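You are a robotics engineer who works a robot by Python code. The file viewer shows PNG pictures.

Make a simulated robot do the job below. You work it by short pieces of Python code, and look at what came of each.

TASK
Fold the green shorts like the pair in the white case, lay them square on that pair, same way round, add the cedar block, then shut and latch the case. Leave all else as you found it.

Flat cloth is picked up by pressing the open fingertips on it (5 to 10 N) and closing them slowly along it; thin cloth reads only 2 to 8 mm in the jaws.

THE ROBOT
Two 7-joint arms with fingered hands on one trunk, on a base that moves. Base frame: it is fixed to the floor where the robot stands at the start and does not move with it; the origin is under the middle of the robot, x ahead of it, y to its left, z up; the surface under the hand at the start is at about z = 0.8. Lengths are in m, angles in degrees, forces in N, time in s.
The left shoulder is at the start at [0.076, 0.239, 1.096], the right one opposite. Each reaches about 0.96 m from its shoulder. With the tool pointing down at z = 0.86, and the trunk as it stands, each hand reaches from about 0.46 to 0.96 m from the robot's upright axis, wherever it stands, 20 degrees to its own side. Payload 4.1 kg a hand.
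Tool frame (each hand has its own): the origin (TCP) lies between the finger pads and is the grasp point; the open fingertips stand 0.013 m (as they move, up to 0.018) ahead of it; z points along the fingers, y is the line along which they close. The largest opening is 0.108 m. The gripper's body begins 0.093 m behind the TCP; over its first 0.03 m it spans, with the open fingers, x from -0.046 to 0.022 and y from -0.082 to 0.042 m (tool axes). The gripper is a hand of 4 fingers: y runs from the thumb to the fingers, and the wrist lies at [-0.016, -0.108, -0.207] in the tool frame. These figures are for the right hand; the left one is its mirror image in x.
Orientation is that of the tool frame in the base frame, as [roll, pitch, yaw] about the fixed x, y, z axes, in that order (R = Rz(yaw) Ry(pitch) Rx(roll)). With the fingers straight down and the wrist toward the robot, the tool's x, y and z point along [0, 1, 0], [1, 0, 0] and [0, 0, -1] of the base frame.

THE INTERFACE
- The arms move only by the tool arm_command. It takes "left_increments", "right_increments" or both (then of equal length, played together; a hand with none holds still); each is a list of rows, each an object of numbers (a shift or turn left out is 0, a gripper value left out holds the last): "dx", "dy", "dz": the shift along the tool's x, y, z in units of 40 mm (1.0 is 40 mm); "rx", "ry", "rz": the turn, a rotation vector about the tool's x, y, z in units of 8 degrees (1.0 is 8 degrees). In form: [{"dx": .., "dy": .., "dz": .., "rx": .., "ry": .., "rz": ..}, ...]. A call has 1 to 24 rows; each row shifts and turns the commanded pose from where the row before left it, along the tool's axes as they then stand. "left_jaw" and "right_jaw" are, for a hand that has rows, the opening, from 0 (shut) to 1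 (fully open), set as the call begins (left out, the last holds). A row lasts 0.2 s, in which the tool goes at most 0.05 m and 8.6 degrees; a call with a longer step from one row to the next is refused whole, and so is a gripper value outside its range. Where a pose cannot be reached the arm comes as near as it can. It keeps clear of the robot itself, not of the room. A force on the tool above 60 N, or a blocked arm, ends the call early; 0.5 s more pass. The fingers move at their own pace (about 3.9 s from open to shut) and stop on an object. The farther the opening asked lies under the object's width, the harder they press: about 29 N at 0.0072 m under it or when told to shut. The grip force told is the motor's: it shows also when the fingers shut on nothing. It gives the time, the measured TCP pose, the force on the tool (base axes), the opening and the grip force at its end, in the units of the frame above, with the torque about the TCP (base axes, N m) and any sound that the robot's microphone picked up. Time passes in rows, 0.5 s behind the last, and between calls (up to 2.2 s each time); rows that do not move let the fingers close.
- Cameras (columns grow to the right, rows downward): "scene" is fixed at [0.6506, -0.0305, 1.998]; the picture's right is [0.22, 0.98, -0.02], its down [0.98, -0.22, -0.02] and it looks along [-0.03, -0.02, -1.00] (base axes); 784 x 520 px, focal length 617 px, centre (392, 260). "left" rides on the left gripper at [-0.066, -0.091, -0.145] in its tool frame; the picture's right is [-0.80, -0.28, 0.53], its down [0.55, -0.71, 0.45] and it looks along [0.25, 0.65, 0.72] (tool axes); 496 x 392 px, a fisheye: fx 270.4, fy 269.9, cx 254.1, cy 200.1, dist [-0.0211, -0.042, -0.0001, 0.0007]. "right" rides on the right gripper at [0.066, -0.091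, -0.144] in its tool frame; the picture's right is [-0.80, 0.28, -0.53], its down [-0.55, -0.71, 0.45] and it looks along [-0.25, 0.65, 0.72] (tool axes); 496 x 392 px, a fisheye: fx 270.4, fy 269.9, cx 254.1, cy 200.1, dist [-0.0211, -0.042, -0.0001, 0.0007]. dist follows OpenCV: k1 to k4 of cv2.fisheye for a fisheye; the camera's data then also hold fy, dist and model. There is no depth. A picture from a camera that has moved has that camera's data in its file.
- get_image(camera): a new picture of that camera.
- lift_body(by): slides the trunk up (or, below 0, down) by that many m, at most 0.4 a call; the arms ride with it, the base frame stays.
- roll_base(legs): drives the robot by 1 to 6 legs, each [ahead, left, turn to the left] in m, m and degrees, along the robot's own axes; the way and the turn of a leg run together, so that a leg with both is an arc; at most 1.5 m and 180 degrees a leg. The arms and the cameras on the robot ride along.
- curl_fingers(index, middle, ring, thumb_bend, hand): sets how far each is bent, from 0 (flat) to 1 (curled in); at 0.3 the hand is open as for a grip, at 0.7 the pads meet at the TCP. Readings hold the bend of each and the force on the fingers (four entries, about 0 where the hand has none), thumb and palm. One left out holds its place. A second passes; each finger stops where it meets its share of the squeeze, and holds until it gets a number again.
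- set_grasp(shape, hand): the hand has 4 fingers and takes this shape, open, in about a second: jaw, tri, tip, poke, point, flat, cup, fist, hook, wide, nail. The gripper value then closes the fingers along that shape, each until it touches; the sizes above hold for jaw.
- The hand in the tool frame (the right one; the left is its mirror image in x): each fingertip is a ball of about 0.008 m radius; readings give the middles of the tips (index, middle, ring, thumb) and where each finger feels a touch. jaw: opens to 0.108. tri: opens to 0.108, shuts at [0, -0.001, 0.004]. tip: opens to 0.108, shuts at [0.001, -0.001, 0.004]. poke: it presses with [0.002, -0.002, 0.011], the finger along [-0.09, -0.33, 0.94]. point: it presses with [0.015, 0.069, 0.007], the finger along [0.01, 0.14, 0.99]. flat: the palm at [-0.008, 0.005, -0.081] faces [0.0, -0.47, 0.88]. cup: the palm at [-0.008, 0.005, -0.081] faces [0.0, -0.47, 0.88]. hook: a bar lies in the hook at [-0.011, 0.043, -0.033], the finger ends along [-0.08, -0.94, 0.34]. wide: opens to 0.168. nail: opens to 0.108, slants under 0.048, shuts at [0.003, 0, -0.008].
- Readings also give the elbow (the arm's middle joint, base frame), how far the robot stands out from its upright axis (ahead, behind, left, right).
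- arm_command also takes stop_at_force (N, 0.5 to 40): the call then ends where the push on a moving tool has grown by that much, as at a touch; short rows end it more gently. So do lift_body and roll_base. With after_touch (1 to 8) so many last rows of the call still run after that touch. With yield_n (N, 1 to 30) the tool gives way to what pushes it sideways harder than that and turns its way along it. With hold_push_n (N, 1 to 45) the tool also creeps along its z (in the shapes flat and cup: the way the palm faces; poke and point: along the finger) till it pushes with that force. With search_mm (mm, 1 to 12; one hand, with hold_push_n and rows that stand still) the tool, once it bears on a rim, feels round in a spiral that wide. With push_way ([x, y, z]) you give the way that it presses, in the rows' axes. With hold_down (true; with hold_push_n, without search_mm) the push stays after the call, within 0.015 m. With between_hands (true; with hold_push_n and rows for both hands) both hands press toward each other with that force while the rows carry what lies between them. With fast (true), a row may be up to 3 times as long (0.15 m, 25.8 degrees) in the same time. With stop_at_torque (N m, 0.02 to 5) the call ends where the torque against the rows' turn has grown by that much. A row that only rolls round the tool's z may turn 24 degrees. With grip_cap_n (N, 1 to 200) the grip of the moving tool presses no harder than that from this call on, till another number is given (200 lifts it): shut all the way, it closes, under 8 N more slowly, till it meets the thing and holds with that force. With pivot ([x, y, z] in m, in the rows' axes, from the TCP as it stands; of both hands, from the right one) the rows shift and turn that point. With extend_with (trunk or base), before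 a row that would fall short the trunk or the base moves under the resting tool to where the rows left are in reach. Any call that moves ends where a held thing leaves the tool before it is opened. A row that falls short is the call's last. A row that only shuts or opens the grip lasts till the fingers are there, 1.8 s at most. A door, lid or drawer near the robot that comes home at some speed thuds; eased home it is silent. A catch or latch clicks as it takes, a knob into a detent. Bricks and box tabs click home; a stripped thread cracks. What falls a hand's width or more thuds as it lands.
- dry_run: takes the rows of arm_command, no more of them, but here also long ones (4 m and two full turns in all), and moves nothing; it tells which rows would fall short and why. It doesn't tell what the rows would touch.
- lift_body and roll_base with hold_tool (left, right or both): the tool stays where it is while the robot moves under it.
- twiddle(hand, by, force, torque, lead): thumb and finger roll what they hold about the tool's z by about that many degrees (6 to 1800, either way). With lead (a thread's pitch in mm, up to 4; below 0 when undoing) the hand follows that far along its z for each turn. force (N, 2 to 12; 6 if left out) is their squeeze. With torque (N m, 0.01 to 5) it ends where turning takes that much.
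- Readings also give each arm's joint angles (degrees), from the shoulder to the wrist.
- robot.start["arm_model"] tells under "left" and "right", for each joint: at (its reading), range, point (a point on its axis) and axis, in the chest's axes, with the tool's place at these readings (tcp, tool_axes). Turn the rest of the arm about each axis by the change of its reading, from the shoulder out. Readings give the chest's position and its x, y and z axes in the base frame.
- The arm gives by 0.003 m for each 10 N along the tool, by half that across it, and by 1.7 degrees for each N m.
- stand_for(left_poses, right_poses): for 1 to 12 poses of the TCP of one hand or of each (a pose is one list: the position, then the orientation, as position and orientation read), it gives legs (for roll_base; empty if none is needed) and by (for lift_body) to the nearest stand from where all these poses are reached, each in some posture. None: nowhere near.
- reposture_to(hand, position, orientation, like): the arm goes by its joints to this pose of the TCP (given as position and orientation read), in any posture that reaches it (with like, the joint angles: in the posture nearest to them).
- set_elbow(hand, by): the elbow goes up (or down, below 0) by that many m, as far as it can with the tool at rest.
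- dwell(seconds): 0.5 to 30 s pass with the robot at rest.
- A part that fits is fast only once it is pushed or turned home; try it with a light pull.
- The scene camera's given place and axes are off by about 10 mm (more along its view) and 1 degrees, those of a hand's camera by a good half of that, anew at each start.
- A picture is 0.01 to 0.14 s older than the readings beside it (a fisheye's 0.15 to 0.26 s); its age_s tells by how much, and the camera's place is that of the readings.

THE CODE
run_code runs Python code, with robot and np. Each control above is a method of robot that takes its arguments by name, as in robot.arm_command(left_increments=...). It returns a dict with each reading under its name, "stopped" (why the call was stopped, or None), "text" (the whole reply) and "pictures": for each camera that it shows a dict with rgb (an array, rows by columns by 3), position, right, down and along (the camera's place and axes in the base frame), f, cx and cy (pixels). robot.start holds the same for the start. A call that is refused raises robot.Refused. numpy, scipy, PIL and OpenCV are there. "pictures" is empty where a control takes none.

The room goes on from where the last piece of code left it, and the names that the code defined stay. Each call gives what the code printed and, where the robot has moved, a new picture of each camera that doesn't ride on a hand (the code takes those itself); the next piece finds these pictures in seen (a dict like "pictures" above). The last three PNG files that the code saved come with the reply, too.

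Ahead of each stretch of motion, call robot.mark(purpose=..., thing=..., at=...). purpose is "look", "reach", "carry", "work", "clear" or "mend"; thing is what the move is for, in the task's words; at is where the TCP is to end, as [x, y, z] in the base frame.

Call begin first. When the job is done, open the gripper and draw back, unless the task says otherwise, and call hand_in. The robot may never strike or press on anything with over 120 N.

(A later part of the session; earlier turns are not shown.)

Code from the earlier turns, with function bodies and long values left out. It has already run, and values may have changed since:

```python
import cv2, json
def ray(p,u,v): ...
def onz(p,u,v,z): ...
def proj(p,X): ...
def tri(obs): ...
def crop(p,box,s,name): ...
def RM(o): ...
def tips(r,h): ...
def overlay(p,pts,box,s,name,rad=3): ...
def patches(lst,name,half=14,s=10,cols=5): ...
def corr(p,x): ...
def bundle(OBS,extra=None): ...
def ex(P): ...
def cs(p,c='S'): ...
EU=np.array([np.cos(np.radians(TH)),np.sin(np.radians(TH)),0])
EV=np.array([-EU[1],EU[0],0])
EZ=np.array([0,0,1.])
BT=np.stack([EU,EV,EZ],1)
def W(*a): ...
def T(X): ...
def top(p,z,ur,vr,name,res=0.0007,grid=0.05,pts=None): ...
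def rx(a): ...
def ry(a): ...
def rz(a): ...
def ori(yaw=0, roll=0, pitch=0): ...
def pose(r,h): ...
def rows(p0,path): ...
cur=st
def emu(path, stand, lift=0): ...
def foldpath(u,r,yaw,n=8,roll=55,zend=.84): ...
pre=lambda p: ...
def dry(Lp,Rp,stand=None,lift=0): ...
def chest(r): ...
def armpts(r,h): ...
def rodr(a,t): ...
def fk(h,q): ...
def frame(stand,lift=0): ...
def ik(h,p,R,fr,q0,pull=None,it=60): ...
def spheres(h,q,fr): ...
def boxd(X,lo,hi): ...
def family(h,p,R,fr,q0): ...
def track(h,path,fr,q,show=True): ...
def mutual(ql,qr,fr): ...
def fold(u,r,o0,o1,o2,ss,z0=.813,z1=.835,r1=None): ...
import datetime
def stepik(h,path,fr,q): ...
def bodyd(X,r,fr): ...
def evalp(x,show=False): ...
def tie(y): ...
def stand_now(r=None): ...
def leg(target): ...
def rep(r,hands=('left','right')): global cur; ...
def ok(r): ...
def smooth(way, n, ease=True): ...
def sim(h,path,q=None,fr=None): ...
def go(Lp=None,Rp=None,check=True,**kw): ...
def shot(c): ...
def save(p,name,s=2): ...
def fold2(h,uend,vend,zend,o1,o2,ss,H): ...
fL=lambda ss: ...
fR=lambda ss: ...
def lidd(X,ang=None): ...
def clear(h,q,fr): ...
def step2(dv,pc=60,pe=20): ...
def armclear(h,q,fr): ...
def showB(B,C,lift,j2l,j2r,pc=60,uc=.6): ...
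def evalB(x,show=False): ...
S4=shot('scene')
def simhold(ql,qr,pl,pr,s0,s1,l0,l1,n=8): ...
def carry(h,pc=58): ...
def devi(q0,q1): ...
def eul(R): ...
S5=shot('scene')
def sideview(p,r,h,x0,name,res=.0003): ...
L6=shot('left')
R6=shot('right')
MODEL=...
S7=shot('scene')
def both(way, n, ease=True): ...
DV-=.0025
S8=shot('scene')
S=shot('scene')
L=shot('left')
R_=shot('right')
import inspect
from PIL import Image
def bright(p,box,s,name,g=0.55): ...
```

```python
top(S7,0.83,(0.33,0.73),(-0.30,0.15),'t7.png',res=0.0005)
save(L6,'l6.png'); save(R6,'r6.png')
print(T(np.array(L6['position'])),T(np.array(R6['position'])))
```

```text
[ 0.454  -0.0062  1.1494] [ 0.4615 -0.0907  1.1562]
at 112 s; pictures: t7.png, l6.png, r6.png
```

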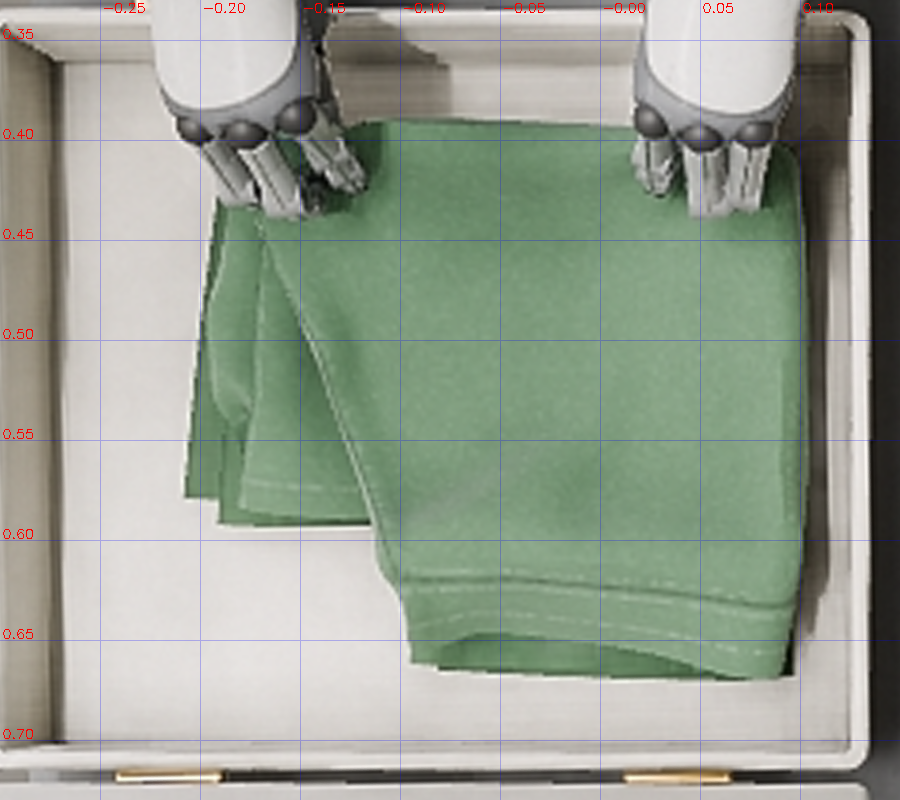

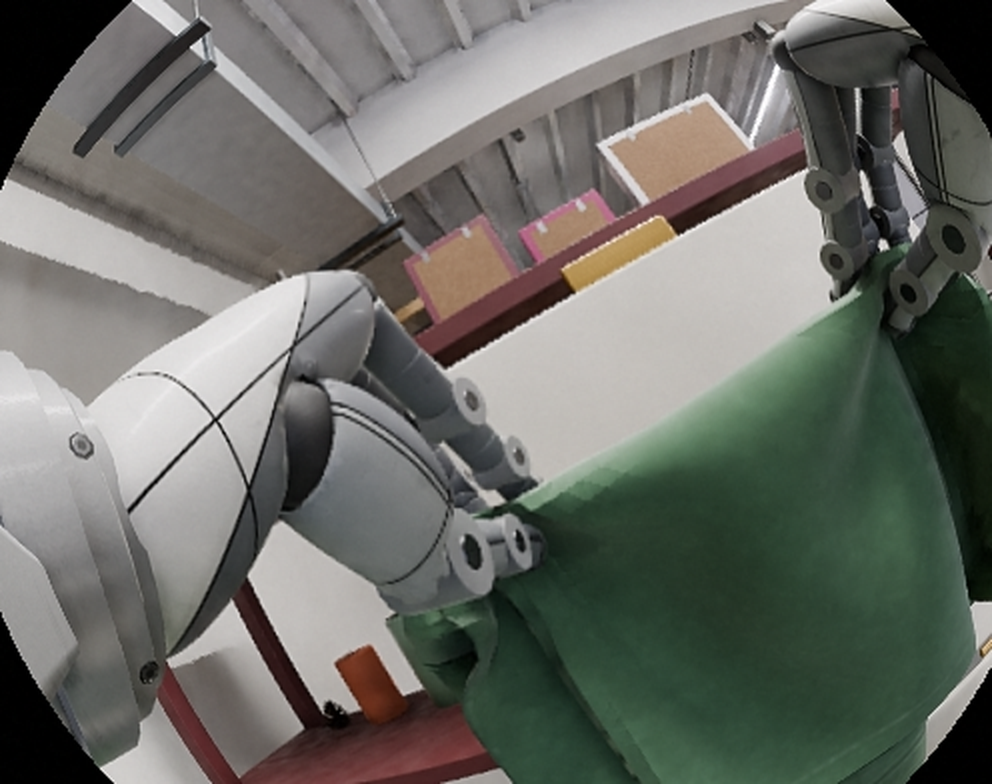

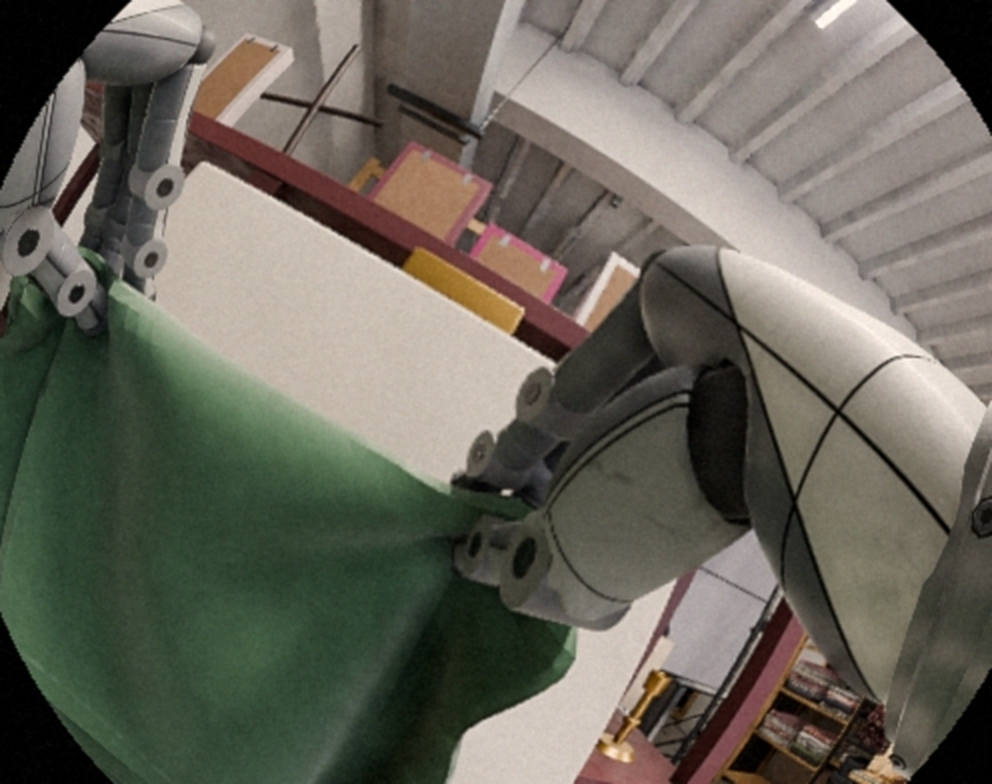

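```python
top(S5,0.81,(0.25,0.87),(0.1,0.7),'t5.png',res=0.0006)
top(S8,0.83,(0.33,0.73),(-0.30,0.15),'t8.png',res=0.0005)
top(S4,0.81,(0.25,0.87),(-0.3,0.8),'t4.png',res=0.0008)
```

```text
at 112 s; pictures: t5.png, t8.png, t4.png
```

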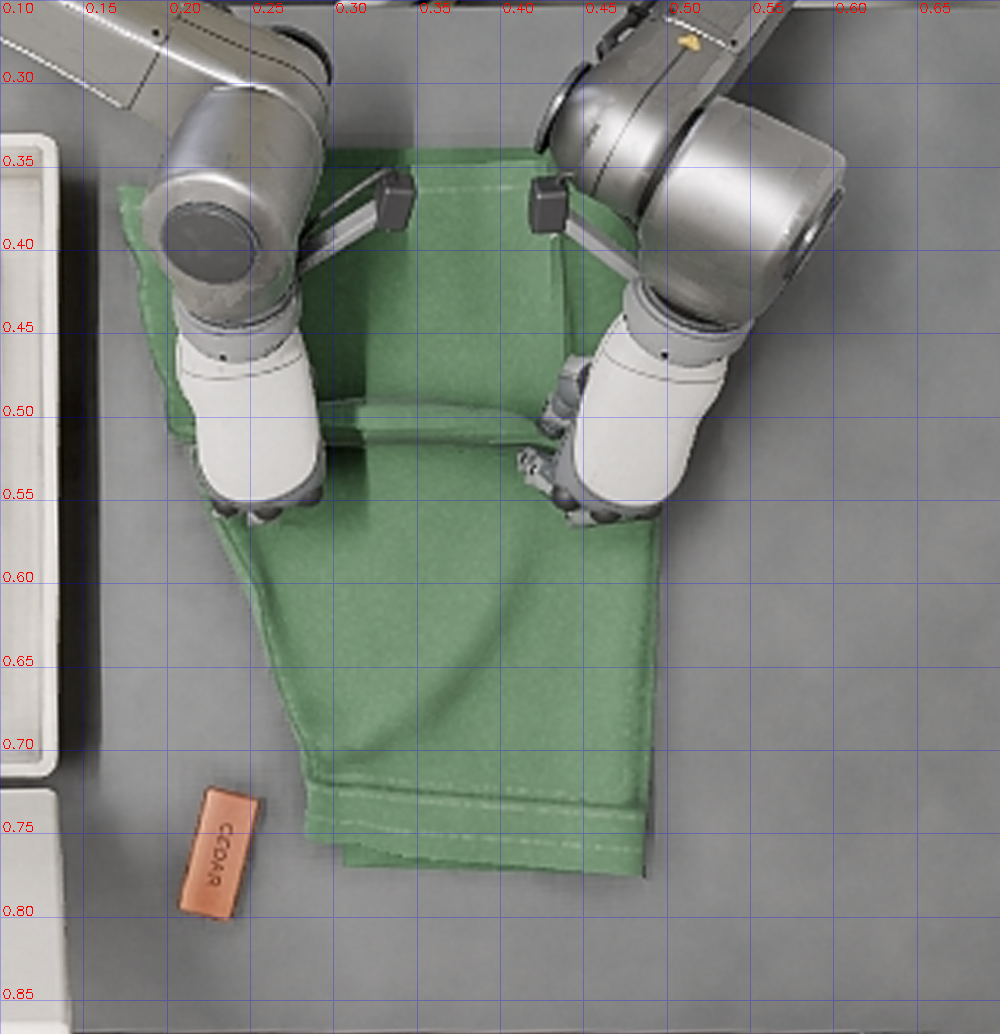

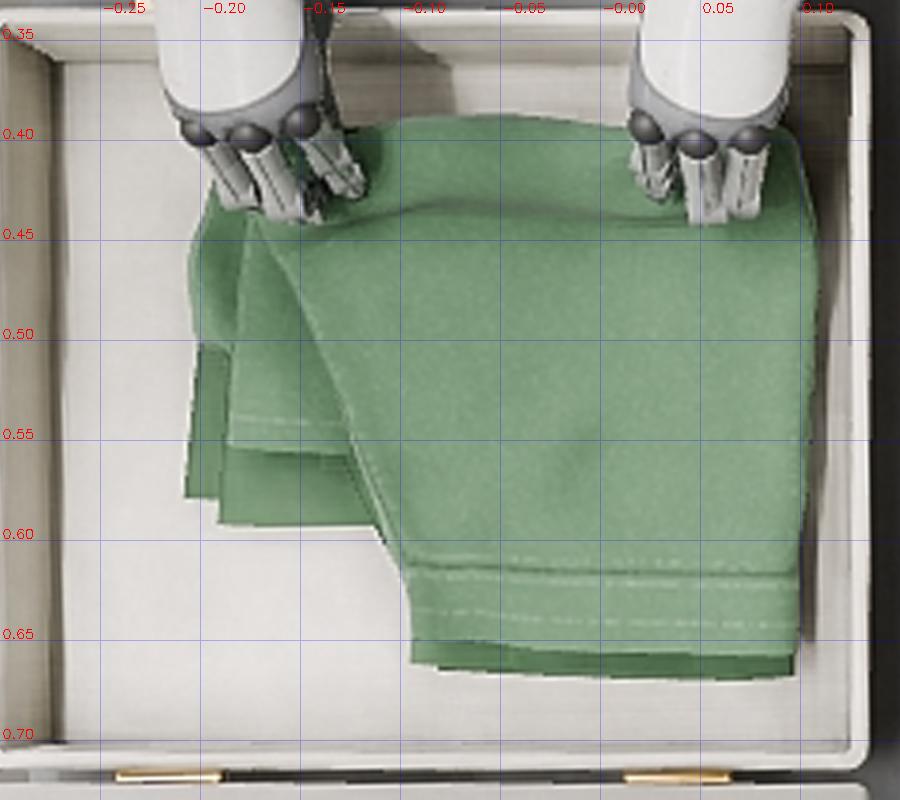

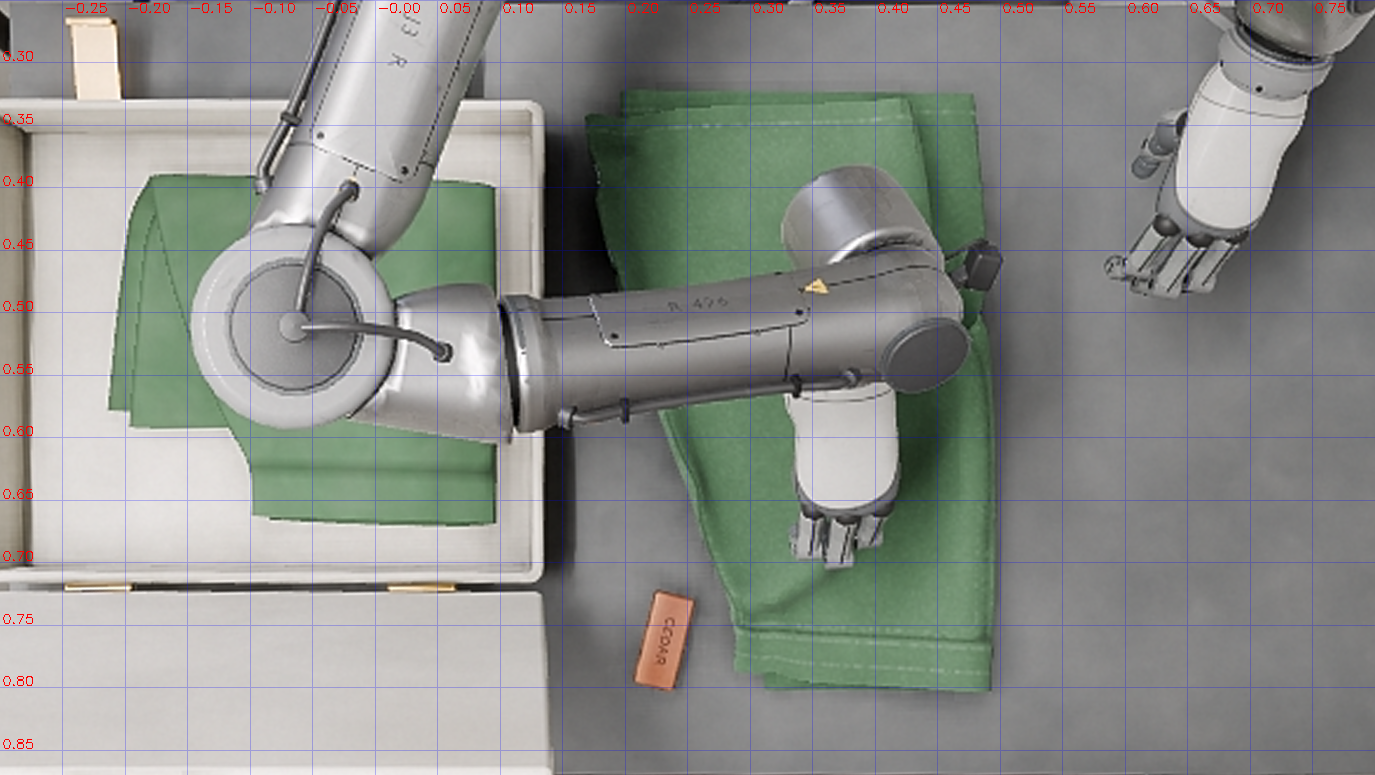

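```python
way=[(0.49,-0.1214,0.927,33,2,7),(0.55,-0.1214,0.978,43,7,5),(0.592,-0.1214,1.02,50,10,4)]
Lp,Rp=both(way,11)
print(sim('left',Lp)); print(sim('right',Rp))
print(dry(Lp,Rp))
```

```text
sim left end q [ 60.   3. -60.  66. -33. -75.  77.] elbow [0.27 0.38 1.02] err 0.0001 {'wall': 0.281, 'table': 0.079, 'case': 0.03, 'lid': 0.16, 'stand': 0.106}
[array([ 41.4403,  -1.0812, -59.5655,  85.7654, -25.476 , -85.9088,
        75.3364]), array([ 42.8949,  -0.8228, -59.2884,  84.5104, -25.8692, -85.3409,
        75.269 ]), array([ 44.7083,  -0.4861, -58.9818,  82.8815, -26.3723, -84.5698,
        75.2308]), array([ 46.7916,  -0.0822, -58.6854,  80.9193, -26.9707, -83.5988,
        75.2555]), array([ 49.0912,   0.3812, -58.6816,  78.5272, -27.9353, -82.4807,
        75.3859]), array([ 51.4477,   0.8659, -58.8264,  75.8963, -29.0304, -81.2244,
        75.6472]), array([ 53.7271,   1.3198, -59.051 ,  73.2124, -30.1262, -79.9171,
        76.0279]), array([ 55.756 ,   1.8209, -59.2644,  70.865 , -31.0201, -78.4869,
        76.425 ]), array([ 57.4682,   2.3032, -59.4569,  68.9122, -31.7316, -77.11  ,
        76.8099]), array([ 58.8326,   2.6719, -59.6437,  67.3068, -32.3216, -75.9884,
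        77.1766]), array([ 59.7992,   2.9309, -59.7867,  66.1701, -32.7438, -75.1972,
        77.4477])]
sim right end q [ 37.  43. -35.  88.  -7. -21.  51.] elbow [ 0.04 -0.21  1.  ] err 0.0002 {'wall': 0.746, 'table': 0.117, 'case': 0.029, 'lid': 0.162, 'stand': -0.01}
[array([ 25.5359,  61.0459, -45.3768, 108.5657,  12.7428, -29.6306,
        56.9252]), array([ 26.4747,  59.8518, -44.8314, 107.3822,  11.5992, -29.5719,
        56.5909]), array([ 27.6782,  58.3472, -44.1595, 105.8537,  10.1576, -29.4353,
        56.1483]), array([ 29.0859,  56.5807, -43.3719, 103.9688,   8.4557, -29.1312,
        55.6005]), array([ 30.2707,  54.2802, -42.0879, 101.716 ,   5.8313, -28.5543,
        55.0193]), array([ 31.4412,  51.7407, -40.5974,  99.1783,   2.8699, -27.6733,
        54.3694]), array([ 32.6241,  49.2008, -39.0478,  96.5322,  -0.0815, -26.5462,
        53.6817]), array([ 33.8712,  47.0361, -37.6923,  93.9554,  -2.4486, -25.0775,
        52.9931]), array([ 35.0521,  45.2739, -36.5419,  91.6367,  -4.2695, -23.5416,
        52.3623]), array([ 36.0089,  43.8377, -35.5456,  89.728 ,  -5.7409, -22.2257,
        51.8265]), array([ 36.697 ,  42.7972, -34.7902,  88.338 ,  -6.7952, -21.2401,
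        51.4225])]
{'every': ''}
at 112 s; pictures: scene
```

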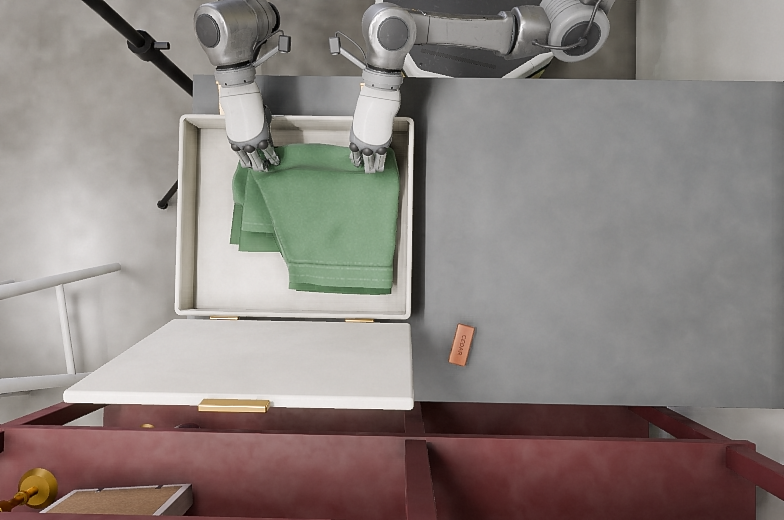

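```python
fr=chest(cur)
import io,contextlib
def quiet(f,*a,**k):
    with contextlib.redirect_stdout(io.StringIO()): return f(*a,**k)
qs=quiet(sim,'right',Rp)
print(cur.keys())
for q in qs: print({k:round(float(v),3) for k,v in clear('right',q,fr).items()})
sp=spheres('right',qs[0],fr)
print(type(sp)); 
print(sp)
```

```text
dict_keys(['stopped', 'text', 't', 'left_position', 'left_orientation', 'left_ft_force', 'left_ft_torque', 'left_finger_gap', 'left_finger_force', 'left_shape', 'left_bend', 'left_finger forces', 'left_fingertips', 'left_joint angles', 'left_elbow', 'right_position', 'right_orientation', 'right_ft_force', 'right_ft_torque', 'right_finger_gap', 'right_finger_force', 'right_shape', 'right_bend', 'right_finger forces', 'right_fingertips', 'right_joint angles', 'right_elbow', "left joints allow a turn about the tool's z of", "right joints allow a turn about the tool's z of", 'trunk travel left (down, up)', 'robot x, y, heading', 'stands out', 'chest position', 'chest axes', 'stops so far', 'pictures'])
{'wall': 0.746, 'table': 0.117, 'case': 0.029, 'lid': 0.264, 'stand': -0.01}
{'wall': 0.746, 'table': 0.126, 'case': 0.038, 'lid': 0.255, 'stand': -0.01}
{'wall': 0.746, 'table': 0.137, 'case': 0.049, 'lid': 0.244, 'stand': -0.01}
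{'wall': 0.746, 'table': 0.149, 'case': 0.063, 'lid': 0.232, 'stand': -0.01}
{'wall': 0.746, 'table': 0.153, 'case': 0.077, 'lid': 0.219, 'stand': -0.009}
{'wall': 0.746, 'table': 0.156, 'case': 0.081, 'lid': 0.206, 'stand': -0.008}
{'wall': 0.746, 'table': 0.158, 'case': 0.078, 'lid': 0.194, 'stand': -0.007}
{'wall': 0.746, 'table': 0.158, 'case': 0.079, 'lid': 0.183, 'stand': -0.006}
{'wall': 0.746, 'table': 0.159, 'case': 0.083, 'lid': 0.174, 'stand': -0.006}
{'wall': 0.746, 'table': 0.16, 'case': 0.086, 'lid': 0.167, 'stand': -0.005}
{'wall': 0.746, 'table': 0.16, 'case': 0.088, 'lid': 0.162, 'stand': -0.005}
<class 'tuple'>
(array([[-0.1391,  0.0515,  1.2083],
       [-0.12  , -0.0325,  1.1658],
       [-0.1008, -0.1165,  1.1234],
       [-0.0817, -0.2006,  1.081 ],
       [-0.0625, -0.2846,  1.0386],
       [-0.046 , -0.3004,  1.0773],
       [-0.0698, -0.2775,  1.0213],
       [ 0.0386, -0.2525,  1.0087],
       [ 0.0861, -0.2232,  1.0019],
       [ 0.1335, -0.194 ,  0.9951],
       [ 0.1809, -0.1647,  0.9884],
       [ 0.2283, -0.1354,  0.9816],
       [ 0.2552, -0.1661,  1.0256],
       [ 0.3039, -0.1589,  1.0009],
       [ 0.2872, -0.0776,  0.9793],
       [ 0.3667, -0.1465,  0.9736],
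       [ 0.4198, -0.1389,  0.9554]]), array([0.058, 0.058, 0.058, 0.058, 0.058, 0.055, 0.055, 0.045, 0.045,
       0.045, 0.045, 0.045, 0.056, 0.04 , 0.022, 0.042, 0.038]))
at 112 s; pictures: none, as the robot has not moved
```

```python
robot.mark(purpose='mend',thing='green shorts',at=[float(x) for x in Rp[-1][0]])
r=go(Lp,Rp)
print(r['stopped'])
S9=shot('scene');L9=shot('left');R9=shot('right')
top(S9,0.83,(0.33,0.73),(-0.30,0.15),'t.png',res=0.0005)
save(L9,'l.png');save(R9,'r.png')
```

```text
t 114.9 stopped: None stand [ -0.165   0.305 -12.05 ] chest z 1.2068
left [0.5931 0.0438 1.0201] q [59.7, 3.0, -59.9, 67.4, -32.7, -76.4, 76.9] elbow [0.27 0.39 1.02] F [ 3.4 -0.8 -2.9] gap 0.0 grip 29.0 [0.0, 0.0, 0.0, 0.1, 0.0, 0.0] {'wall': 0.283, 'table': 0.148, 'case': 0.081, 'lid': 0.164, 'stand': 0.104}
right [ 0.5912 -0.1193  1.0204] q [36.3, 43.7, -35.0, 89.8, -6.8, -21.4, 52.0] elbow [ 0.04 -0.21  1.  ] F [ 1.8  1.6 -2.9] gap 0.0 grip 28.6 [0.1, 0.1, 0.0, 0.0, 0.0, 0.0] {'wall': 0.745, 'table': 0.162, 'case': 0.091, 'lid': 0.166, 'stand': -0.006}
  > left joints allow a turn about the tool's z of: [170.0, -40.0]
  > right joints allow a turn about the tool's z of: [20.0, -290.0]
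  > stops so far: 1
None
at 115 s; pictures: scene, t.png, l.png, r.png
```

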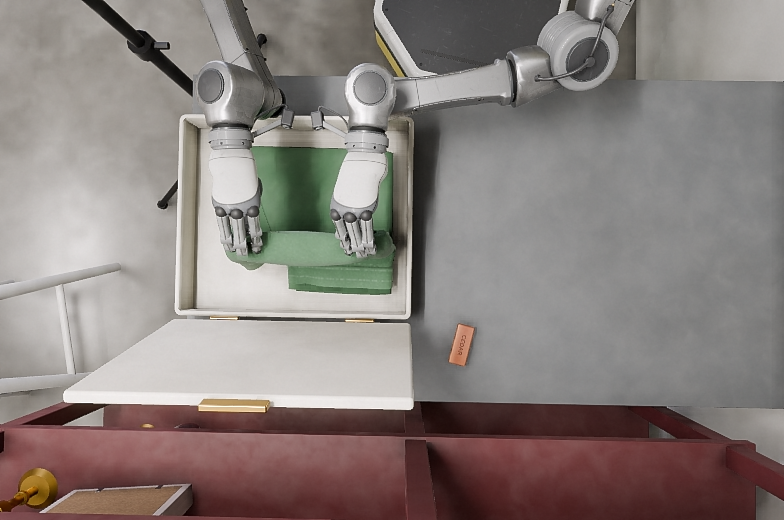

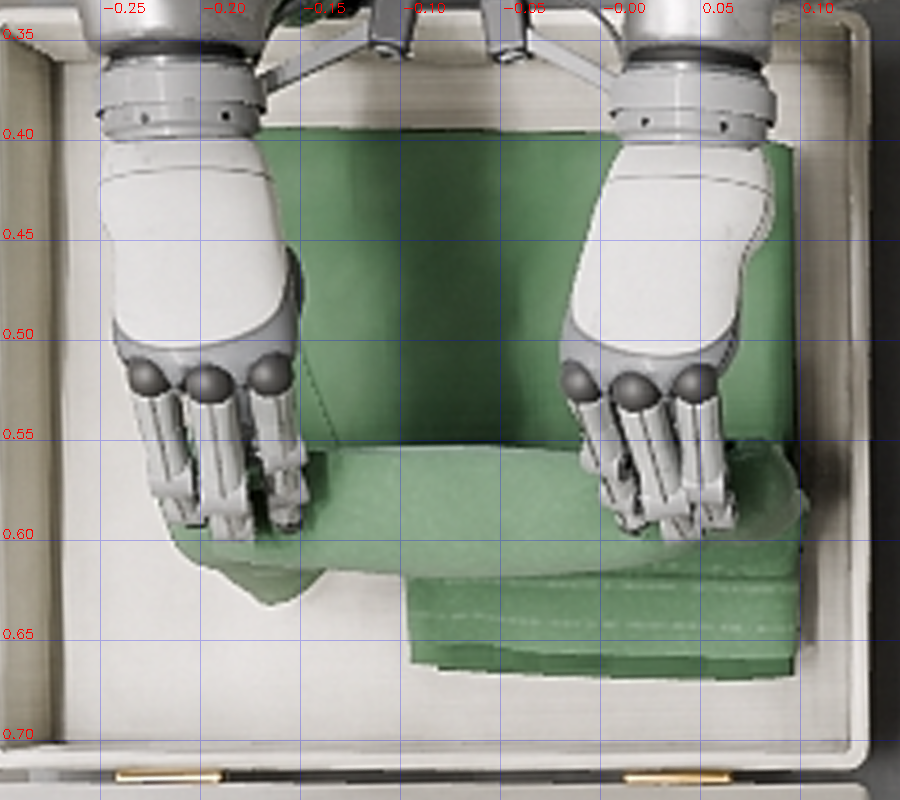

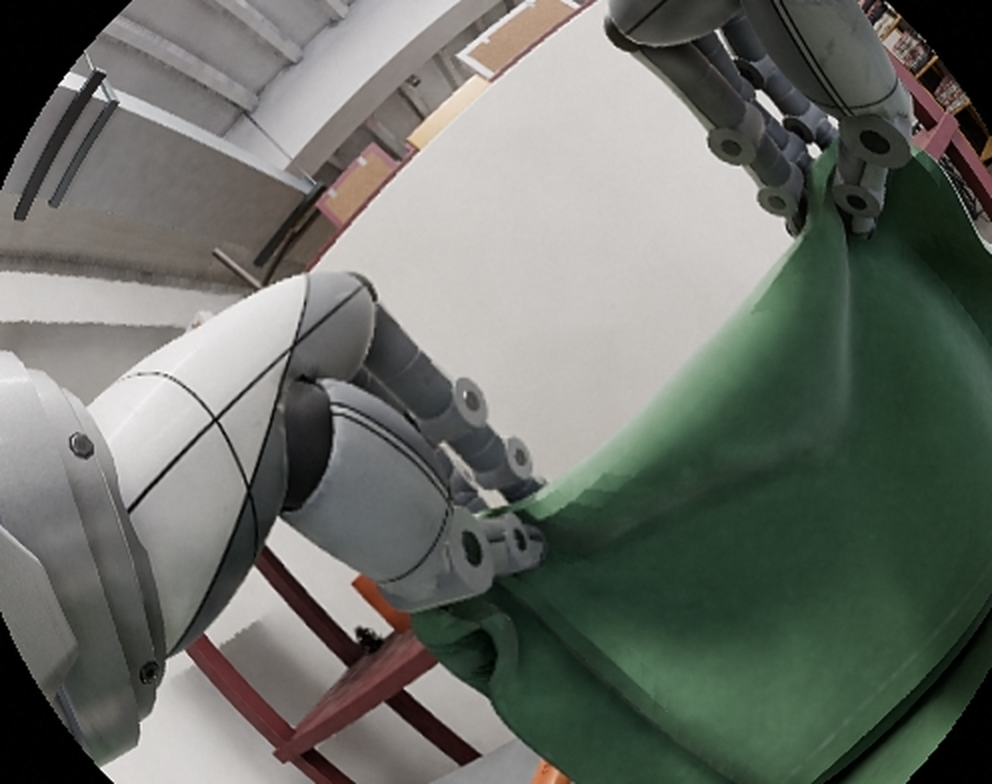

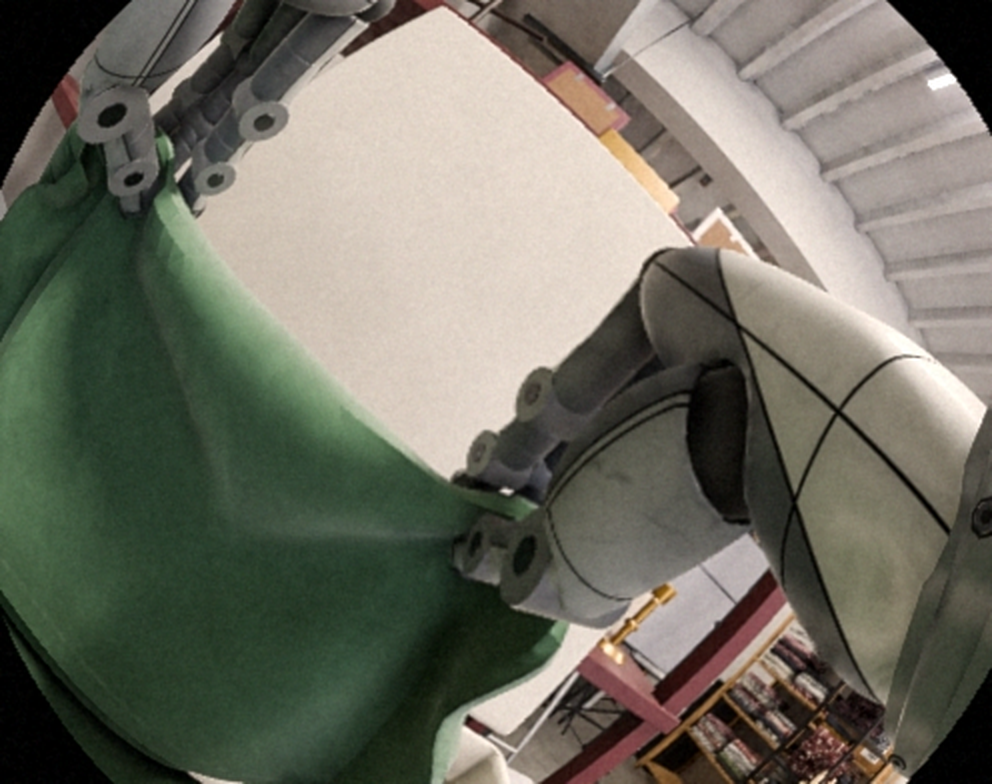

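```python
def onu(p,px,py,u):
    o,d=np.array(p['position']),ray(p,px,py)
    if isinstance(d,tuple): d=d[1]
    o=T(o); d=T(d)
    return o+d*(u-o[0])/d[0]
def front(p,u,vr,zr,name,res=0.0004,g=0.6):
    vs=np.arange(vr[1],vr[0],-res); zs=np.arange(zr[1],zr[0],-res)
    V,Zz=np.meshgrid(vs,zs)
    X=np.stack([np.full_like(V,u),V,Zz],-1).reshape(-1,3)@BT.T if False else None
    X=u*EU[None,:]+V.reshape(-1,1)*EV[None,:]+Zz.reshape(-1,1)*EZ[None,:]
    uv=np.array(proj(p,X)).reshape(V.shape+(2,)).astype(np.float32)
    im=cv2.remap(p['rgb'],uv[...,0],uv[...,1],cv2.INTER_CUBIC)
    im=((im/255.)**g*255).astype(np.uint8).copy()
    for vv in np.arange(np.ceil(vr[0]/0.05)*0.05,vr[1],0.05):
        x=int((vr[1]-vv)/res); cv2.line(im,(x,0),(x,12),(255,0,0),1); cv2.putText(im,'%.2f'%vv,(x+2,24),0,0.45,(255,0,0),1)
    for zz in np.arange(np.ceil(zr[0]/0.02)*0.02,zr[1],0.02):
        y=int((zr[1]-zz)/res); cv2.line(im,(0,y),(12,y),(255,0,0),1); cv2.putText(im,'%.2f'%zz,(14,y+4),0,0.45,(255,0,0),1)
    if name: Image.fromarray(im).save(name)
    return im
a=front(L9,0.585,(-0.25,0.15),(0.78,1.06),'l.png'); b=front(R9,0.585,(-0.25,0.15),(0.78,1.06),'r.png')
crop(S9,(205,195,415,305),6,'c.png')
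```

```text
at 115 s; pictures: l.png, r.png, c.png
```

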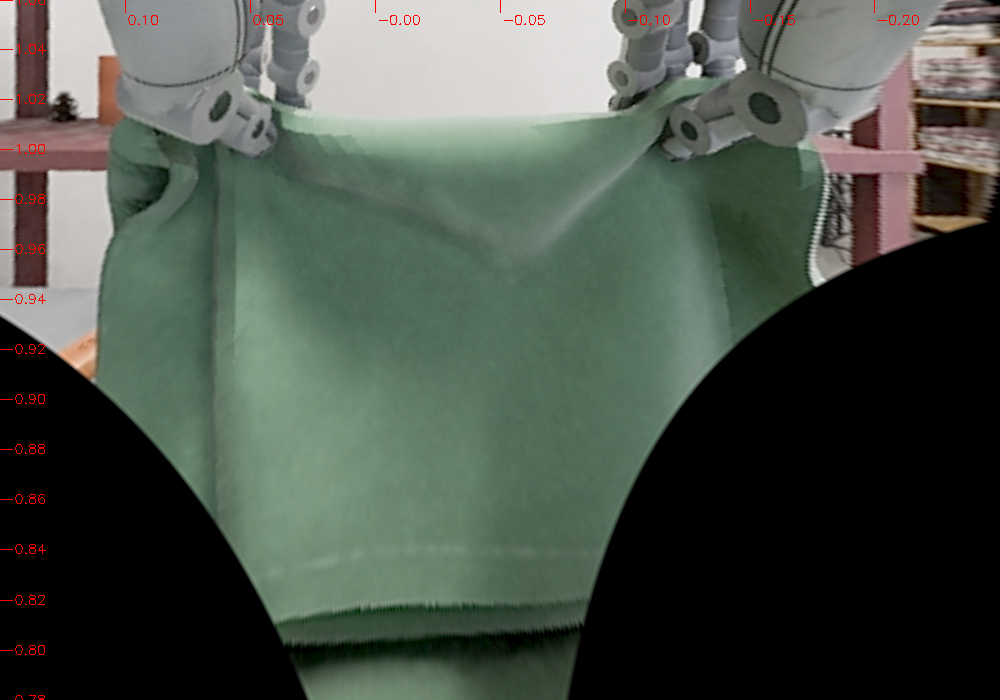

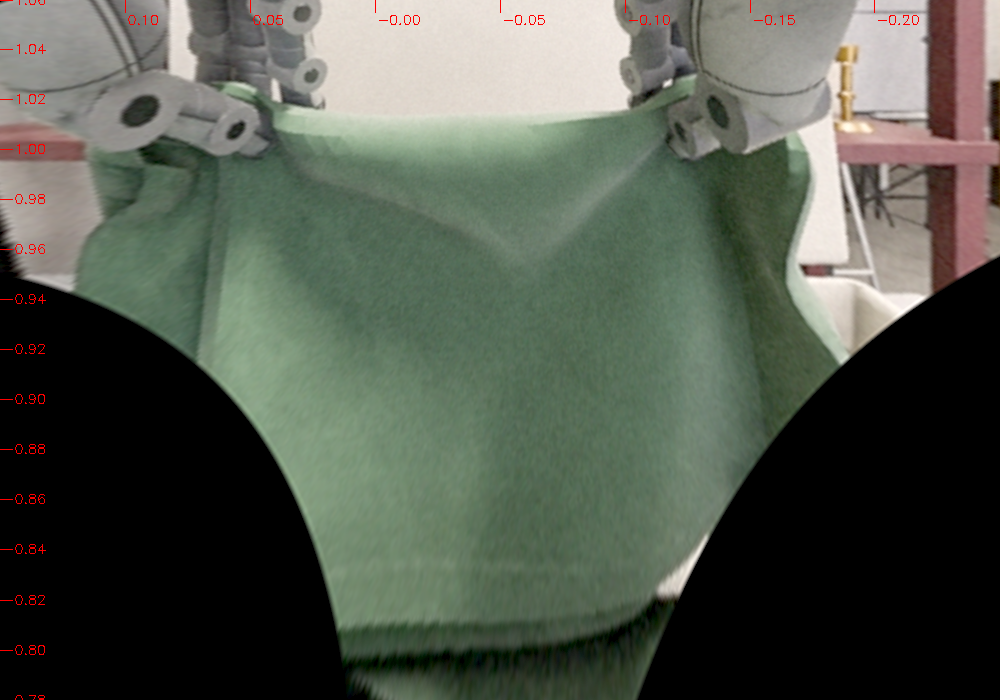

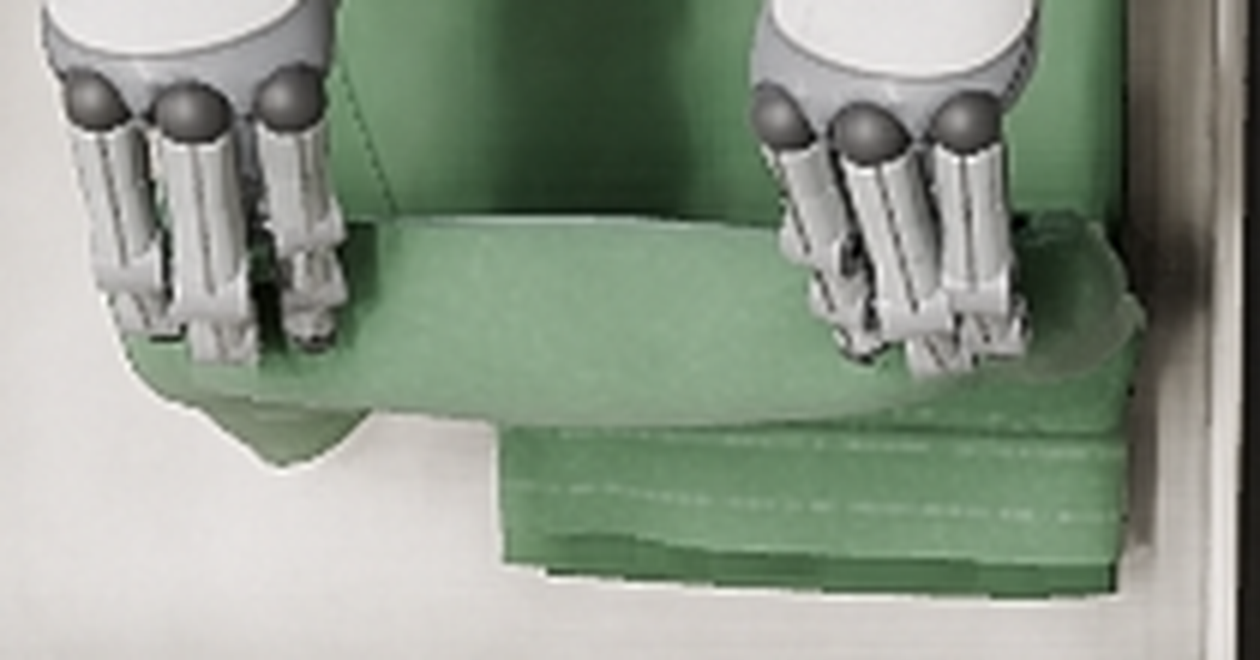

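```python
def both2(start,way,n,ease=True):
    Lp=smooth([start[0]]+[(W(u+.0016,v+DV,z),ori(-y,ro,p)) for u,v,z,p,ro,y in way],n,ease)
    Rp=smooth([start[1]]+[(W(u,v,z),ori(y,-ro,p)) for u,v,z,p,ro,y in way],n,ease)
    return Lp,Rp
vR_=-0.1214
L1,R1_=both([(0.624,vR_,1.022,52,10,4)],4)
L2_,R2_=both2((L1[-1],R1_[-1]),[(0.595,vR_,0.996,49,10,4),(0.555,vR_,0.960,44,8,5),(0.50,vR_,0.917,35,3,6.5),(0.432,vR_,0.882,25,-2,8)],18)
Lp=list(L1)+[L1[-1]]+list(L2_); Rp=list(R1_)+[R1_[-1]]+list(R2_)
quiet_=sim('left',Lp); quiet_=sim('right',Rp)
print([np.round(T(p)[[0,2]],3).tolist() for p,_ in Rp])
print(dry(Lp,Rp))
```

```text
sim left end q [ 40.  -1. -60.  86. -26. -86.  76.] elbow [0.19 0.4  0.92] err 0.0002 {'wall': 0.281, 'table': 0.077, 'case': 0.023, 'lid': 0.13, 'stand': 0.108}
sim right end q [ 25.  62. -46. 109.  13. -29.  57.] elbow [-0.07 -0.29  1.04] err 0.0002 {'wall': 0.745, 'table': 0.111, 'case': 0.023, 'lid': 0.132, 'stand': -0.011}
[[0.598, 1.021], [0.608, 1.021], [0.618, 1.022], [0.624, 1.022], [0.624, 1.022], [0.619, 1.017], [0.612, 1.011], [0.604, 1.004], [0.595, 0.996], [0.584, 0.986], [0.573, 0.976], [0.561, 0.965], [0.548, 0.954], [0.534, 0.943], [0.521, 0.932], [0.507, 0.922], [0.493, 0.913], [0.48, 0.905], [0.468, 0.899], [0.457, 0.893], [0.447, 0.888], [0.439, 0.885], [0.432, 0.882]]
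{'every': ''}
at 117 s; pictures: scene
```

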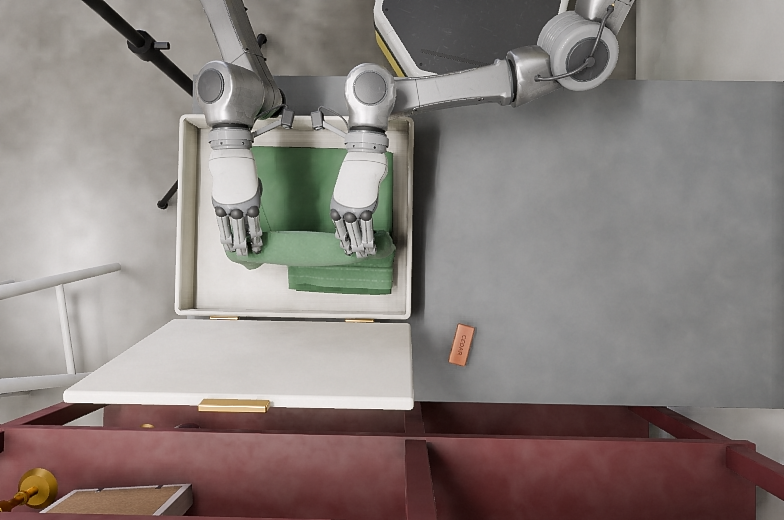

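```python
robot.mark(purpose='carry',thing='green shorts',at=[float(x) for x in Rp[-1][0]])
r=go(Lp,Rp)
S10=shot('scene');L10=shot('left');R10=shot('right')
top(S10,0.83,(0.33,0.73),(-0.30,0.15),'t.png',res=0.0004)
save(L10,'l.png');save(R10,'r.png')
```

```text
t 122.4 stopped: None stand [ -0.165   0.305 -12.05 ] chest z 1.2069
left [0.4347 0.0428 0.8811] q [40.4, -1.4, -60.2, 86.4, -26.0, -86.3, 76.1] elbow [0.19 0.41 0.92] F [ 2.6  0.7 -0.2] gap 0.0 grip 28.9 [0.0, 0.1, 0.0, 0.0, 0.0, 0.0] {'wall': 0.281, 'table': 0.078, 'case': 0.024, 'lid': 0.27, 'stand': 0.161}
right [ 0.4333 -0.1216  0.8811] q [24.4, 61.8, -45.5, 109.5, 12.2, -29.5, 57.6] elbow [-0.07 -0.28  1.04] F [ 1.5  0.7 -1.4] gap 0.0 grip 28.9 [0.0, 0.0, 0.1, 0.1, 0.1, 0.0] {'wall': 0.745, 'table': 0.112, 'case': 0.024, 'lid': 0.271, 'stand': -0.009}
  > left joints allow a turn about the tool's z of: [280.0, -20.0]
  > right joints allow a turn about the tool's z of: [40.0, -310.0]
  > stops so far: 1
at 123 s; pictures: scene, t.png, l.png, r.png
```

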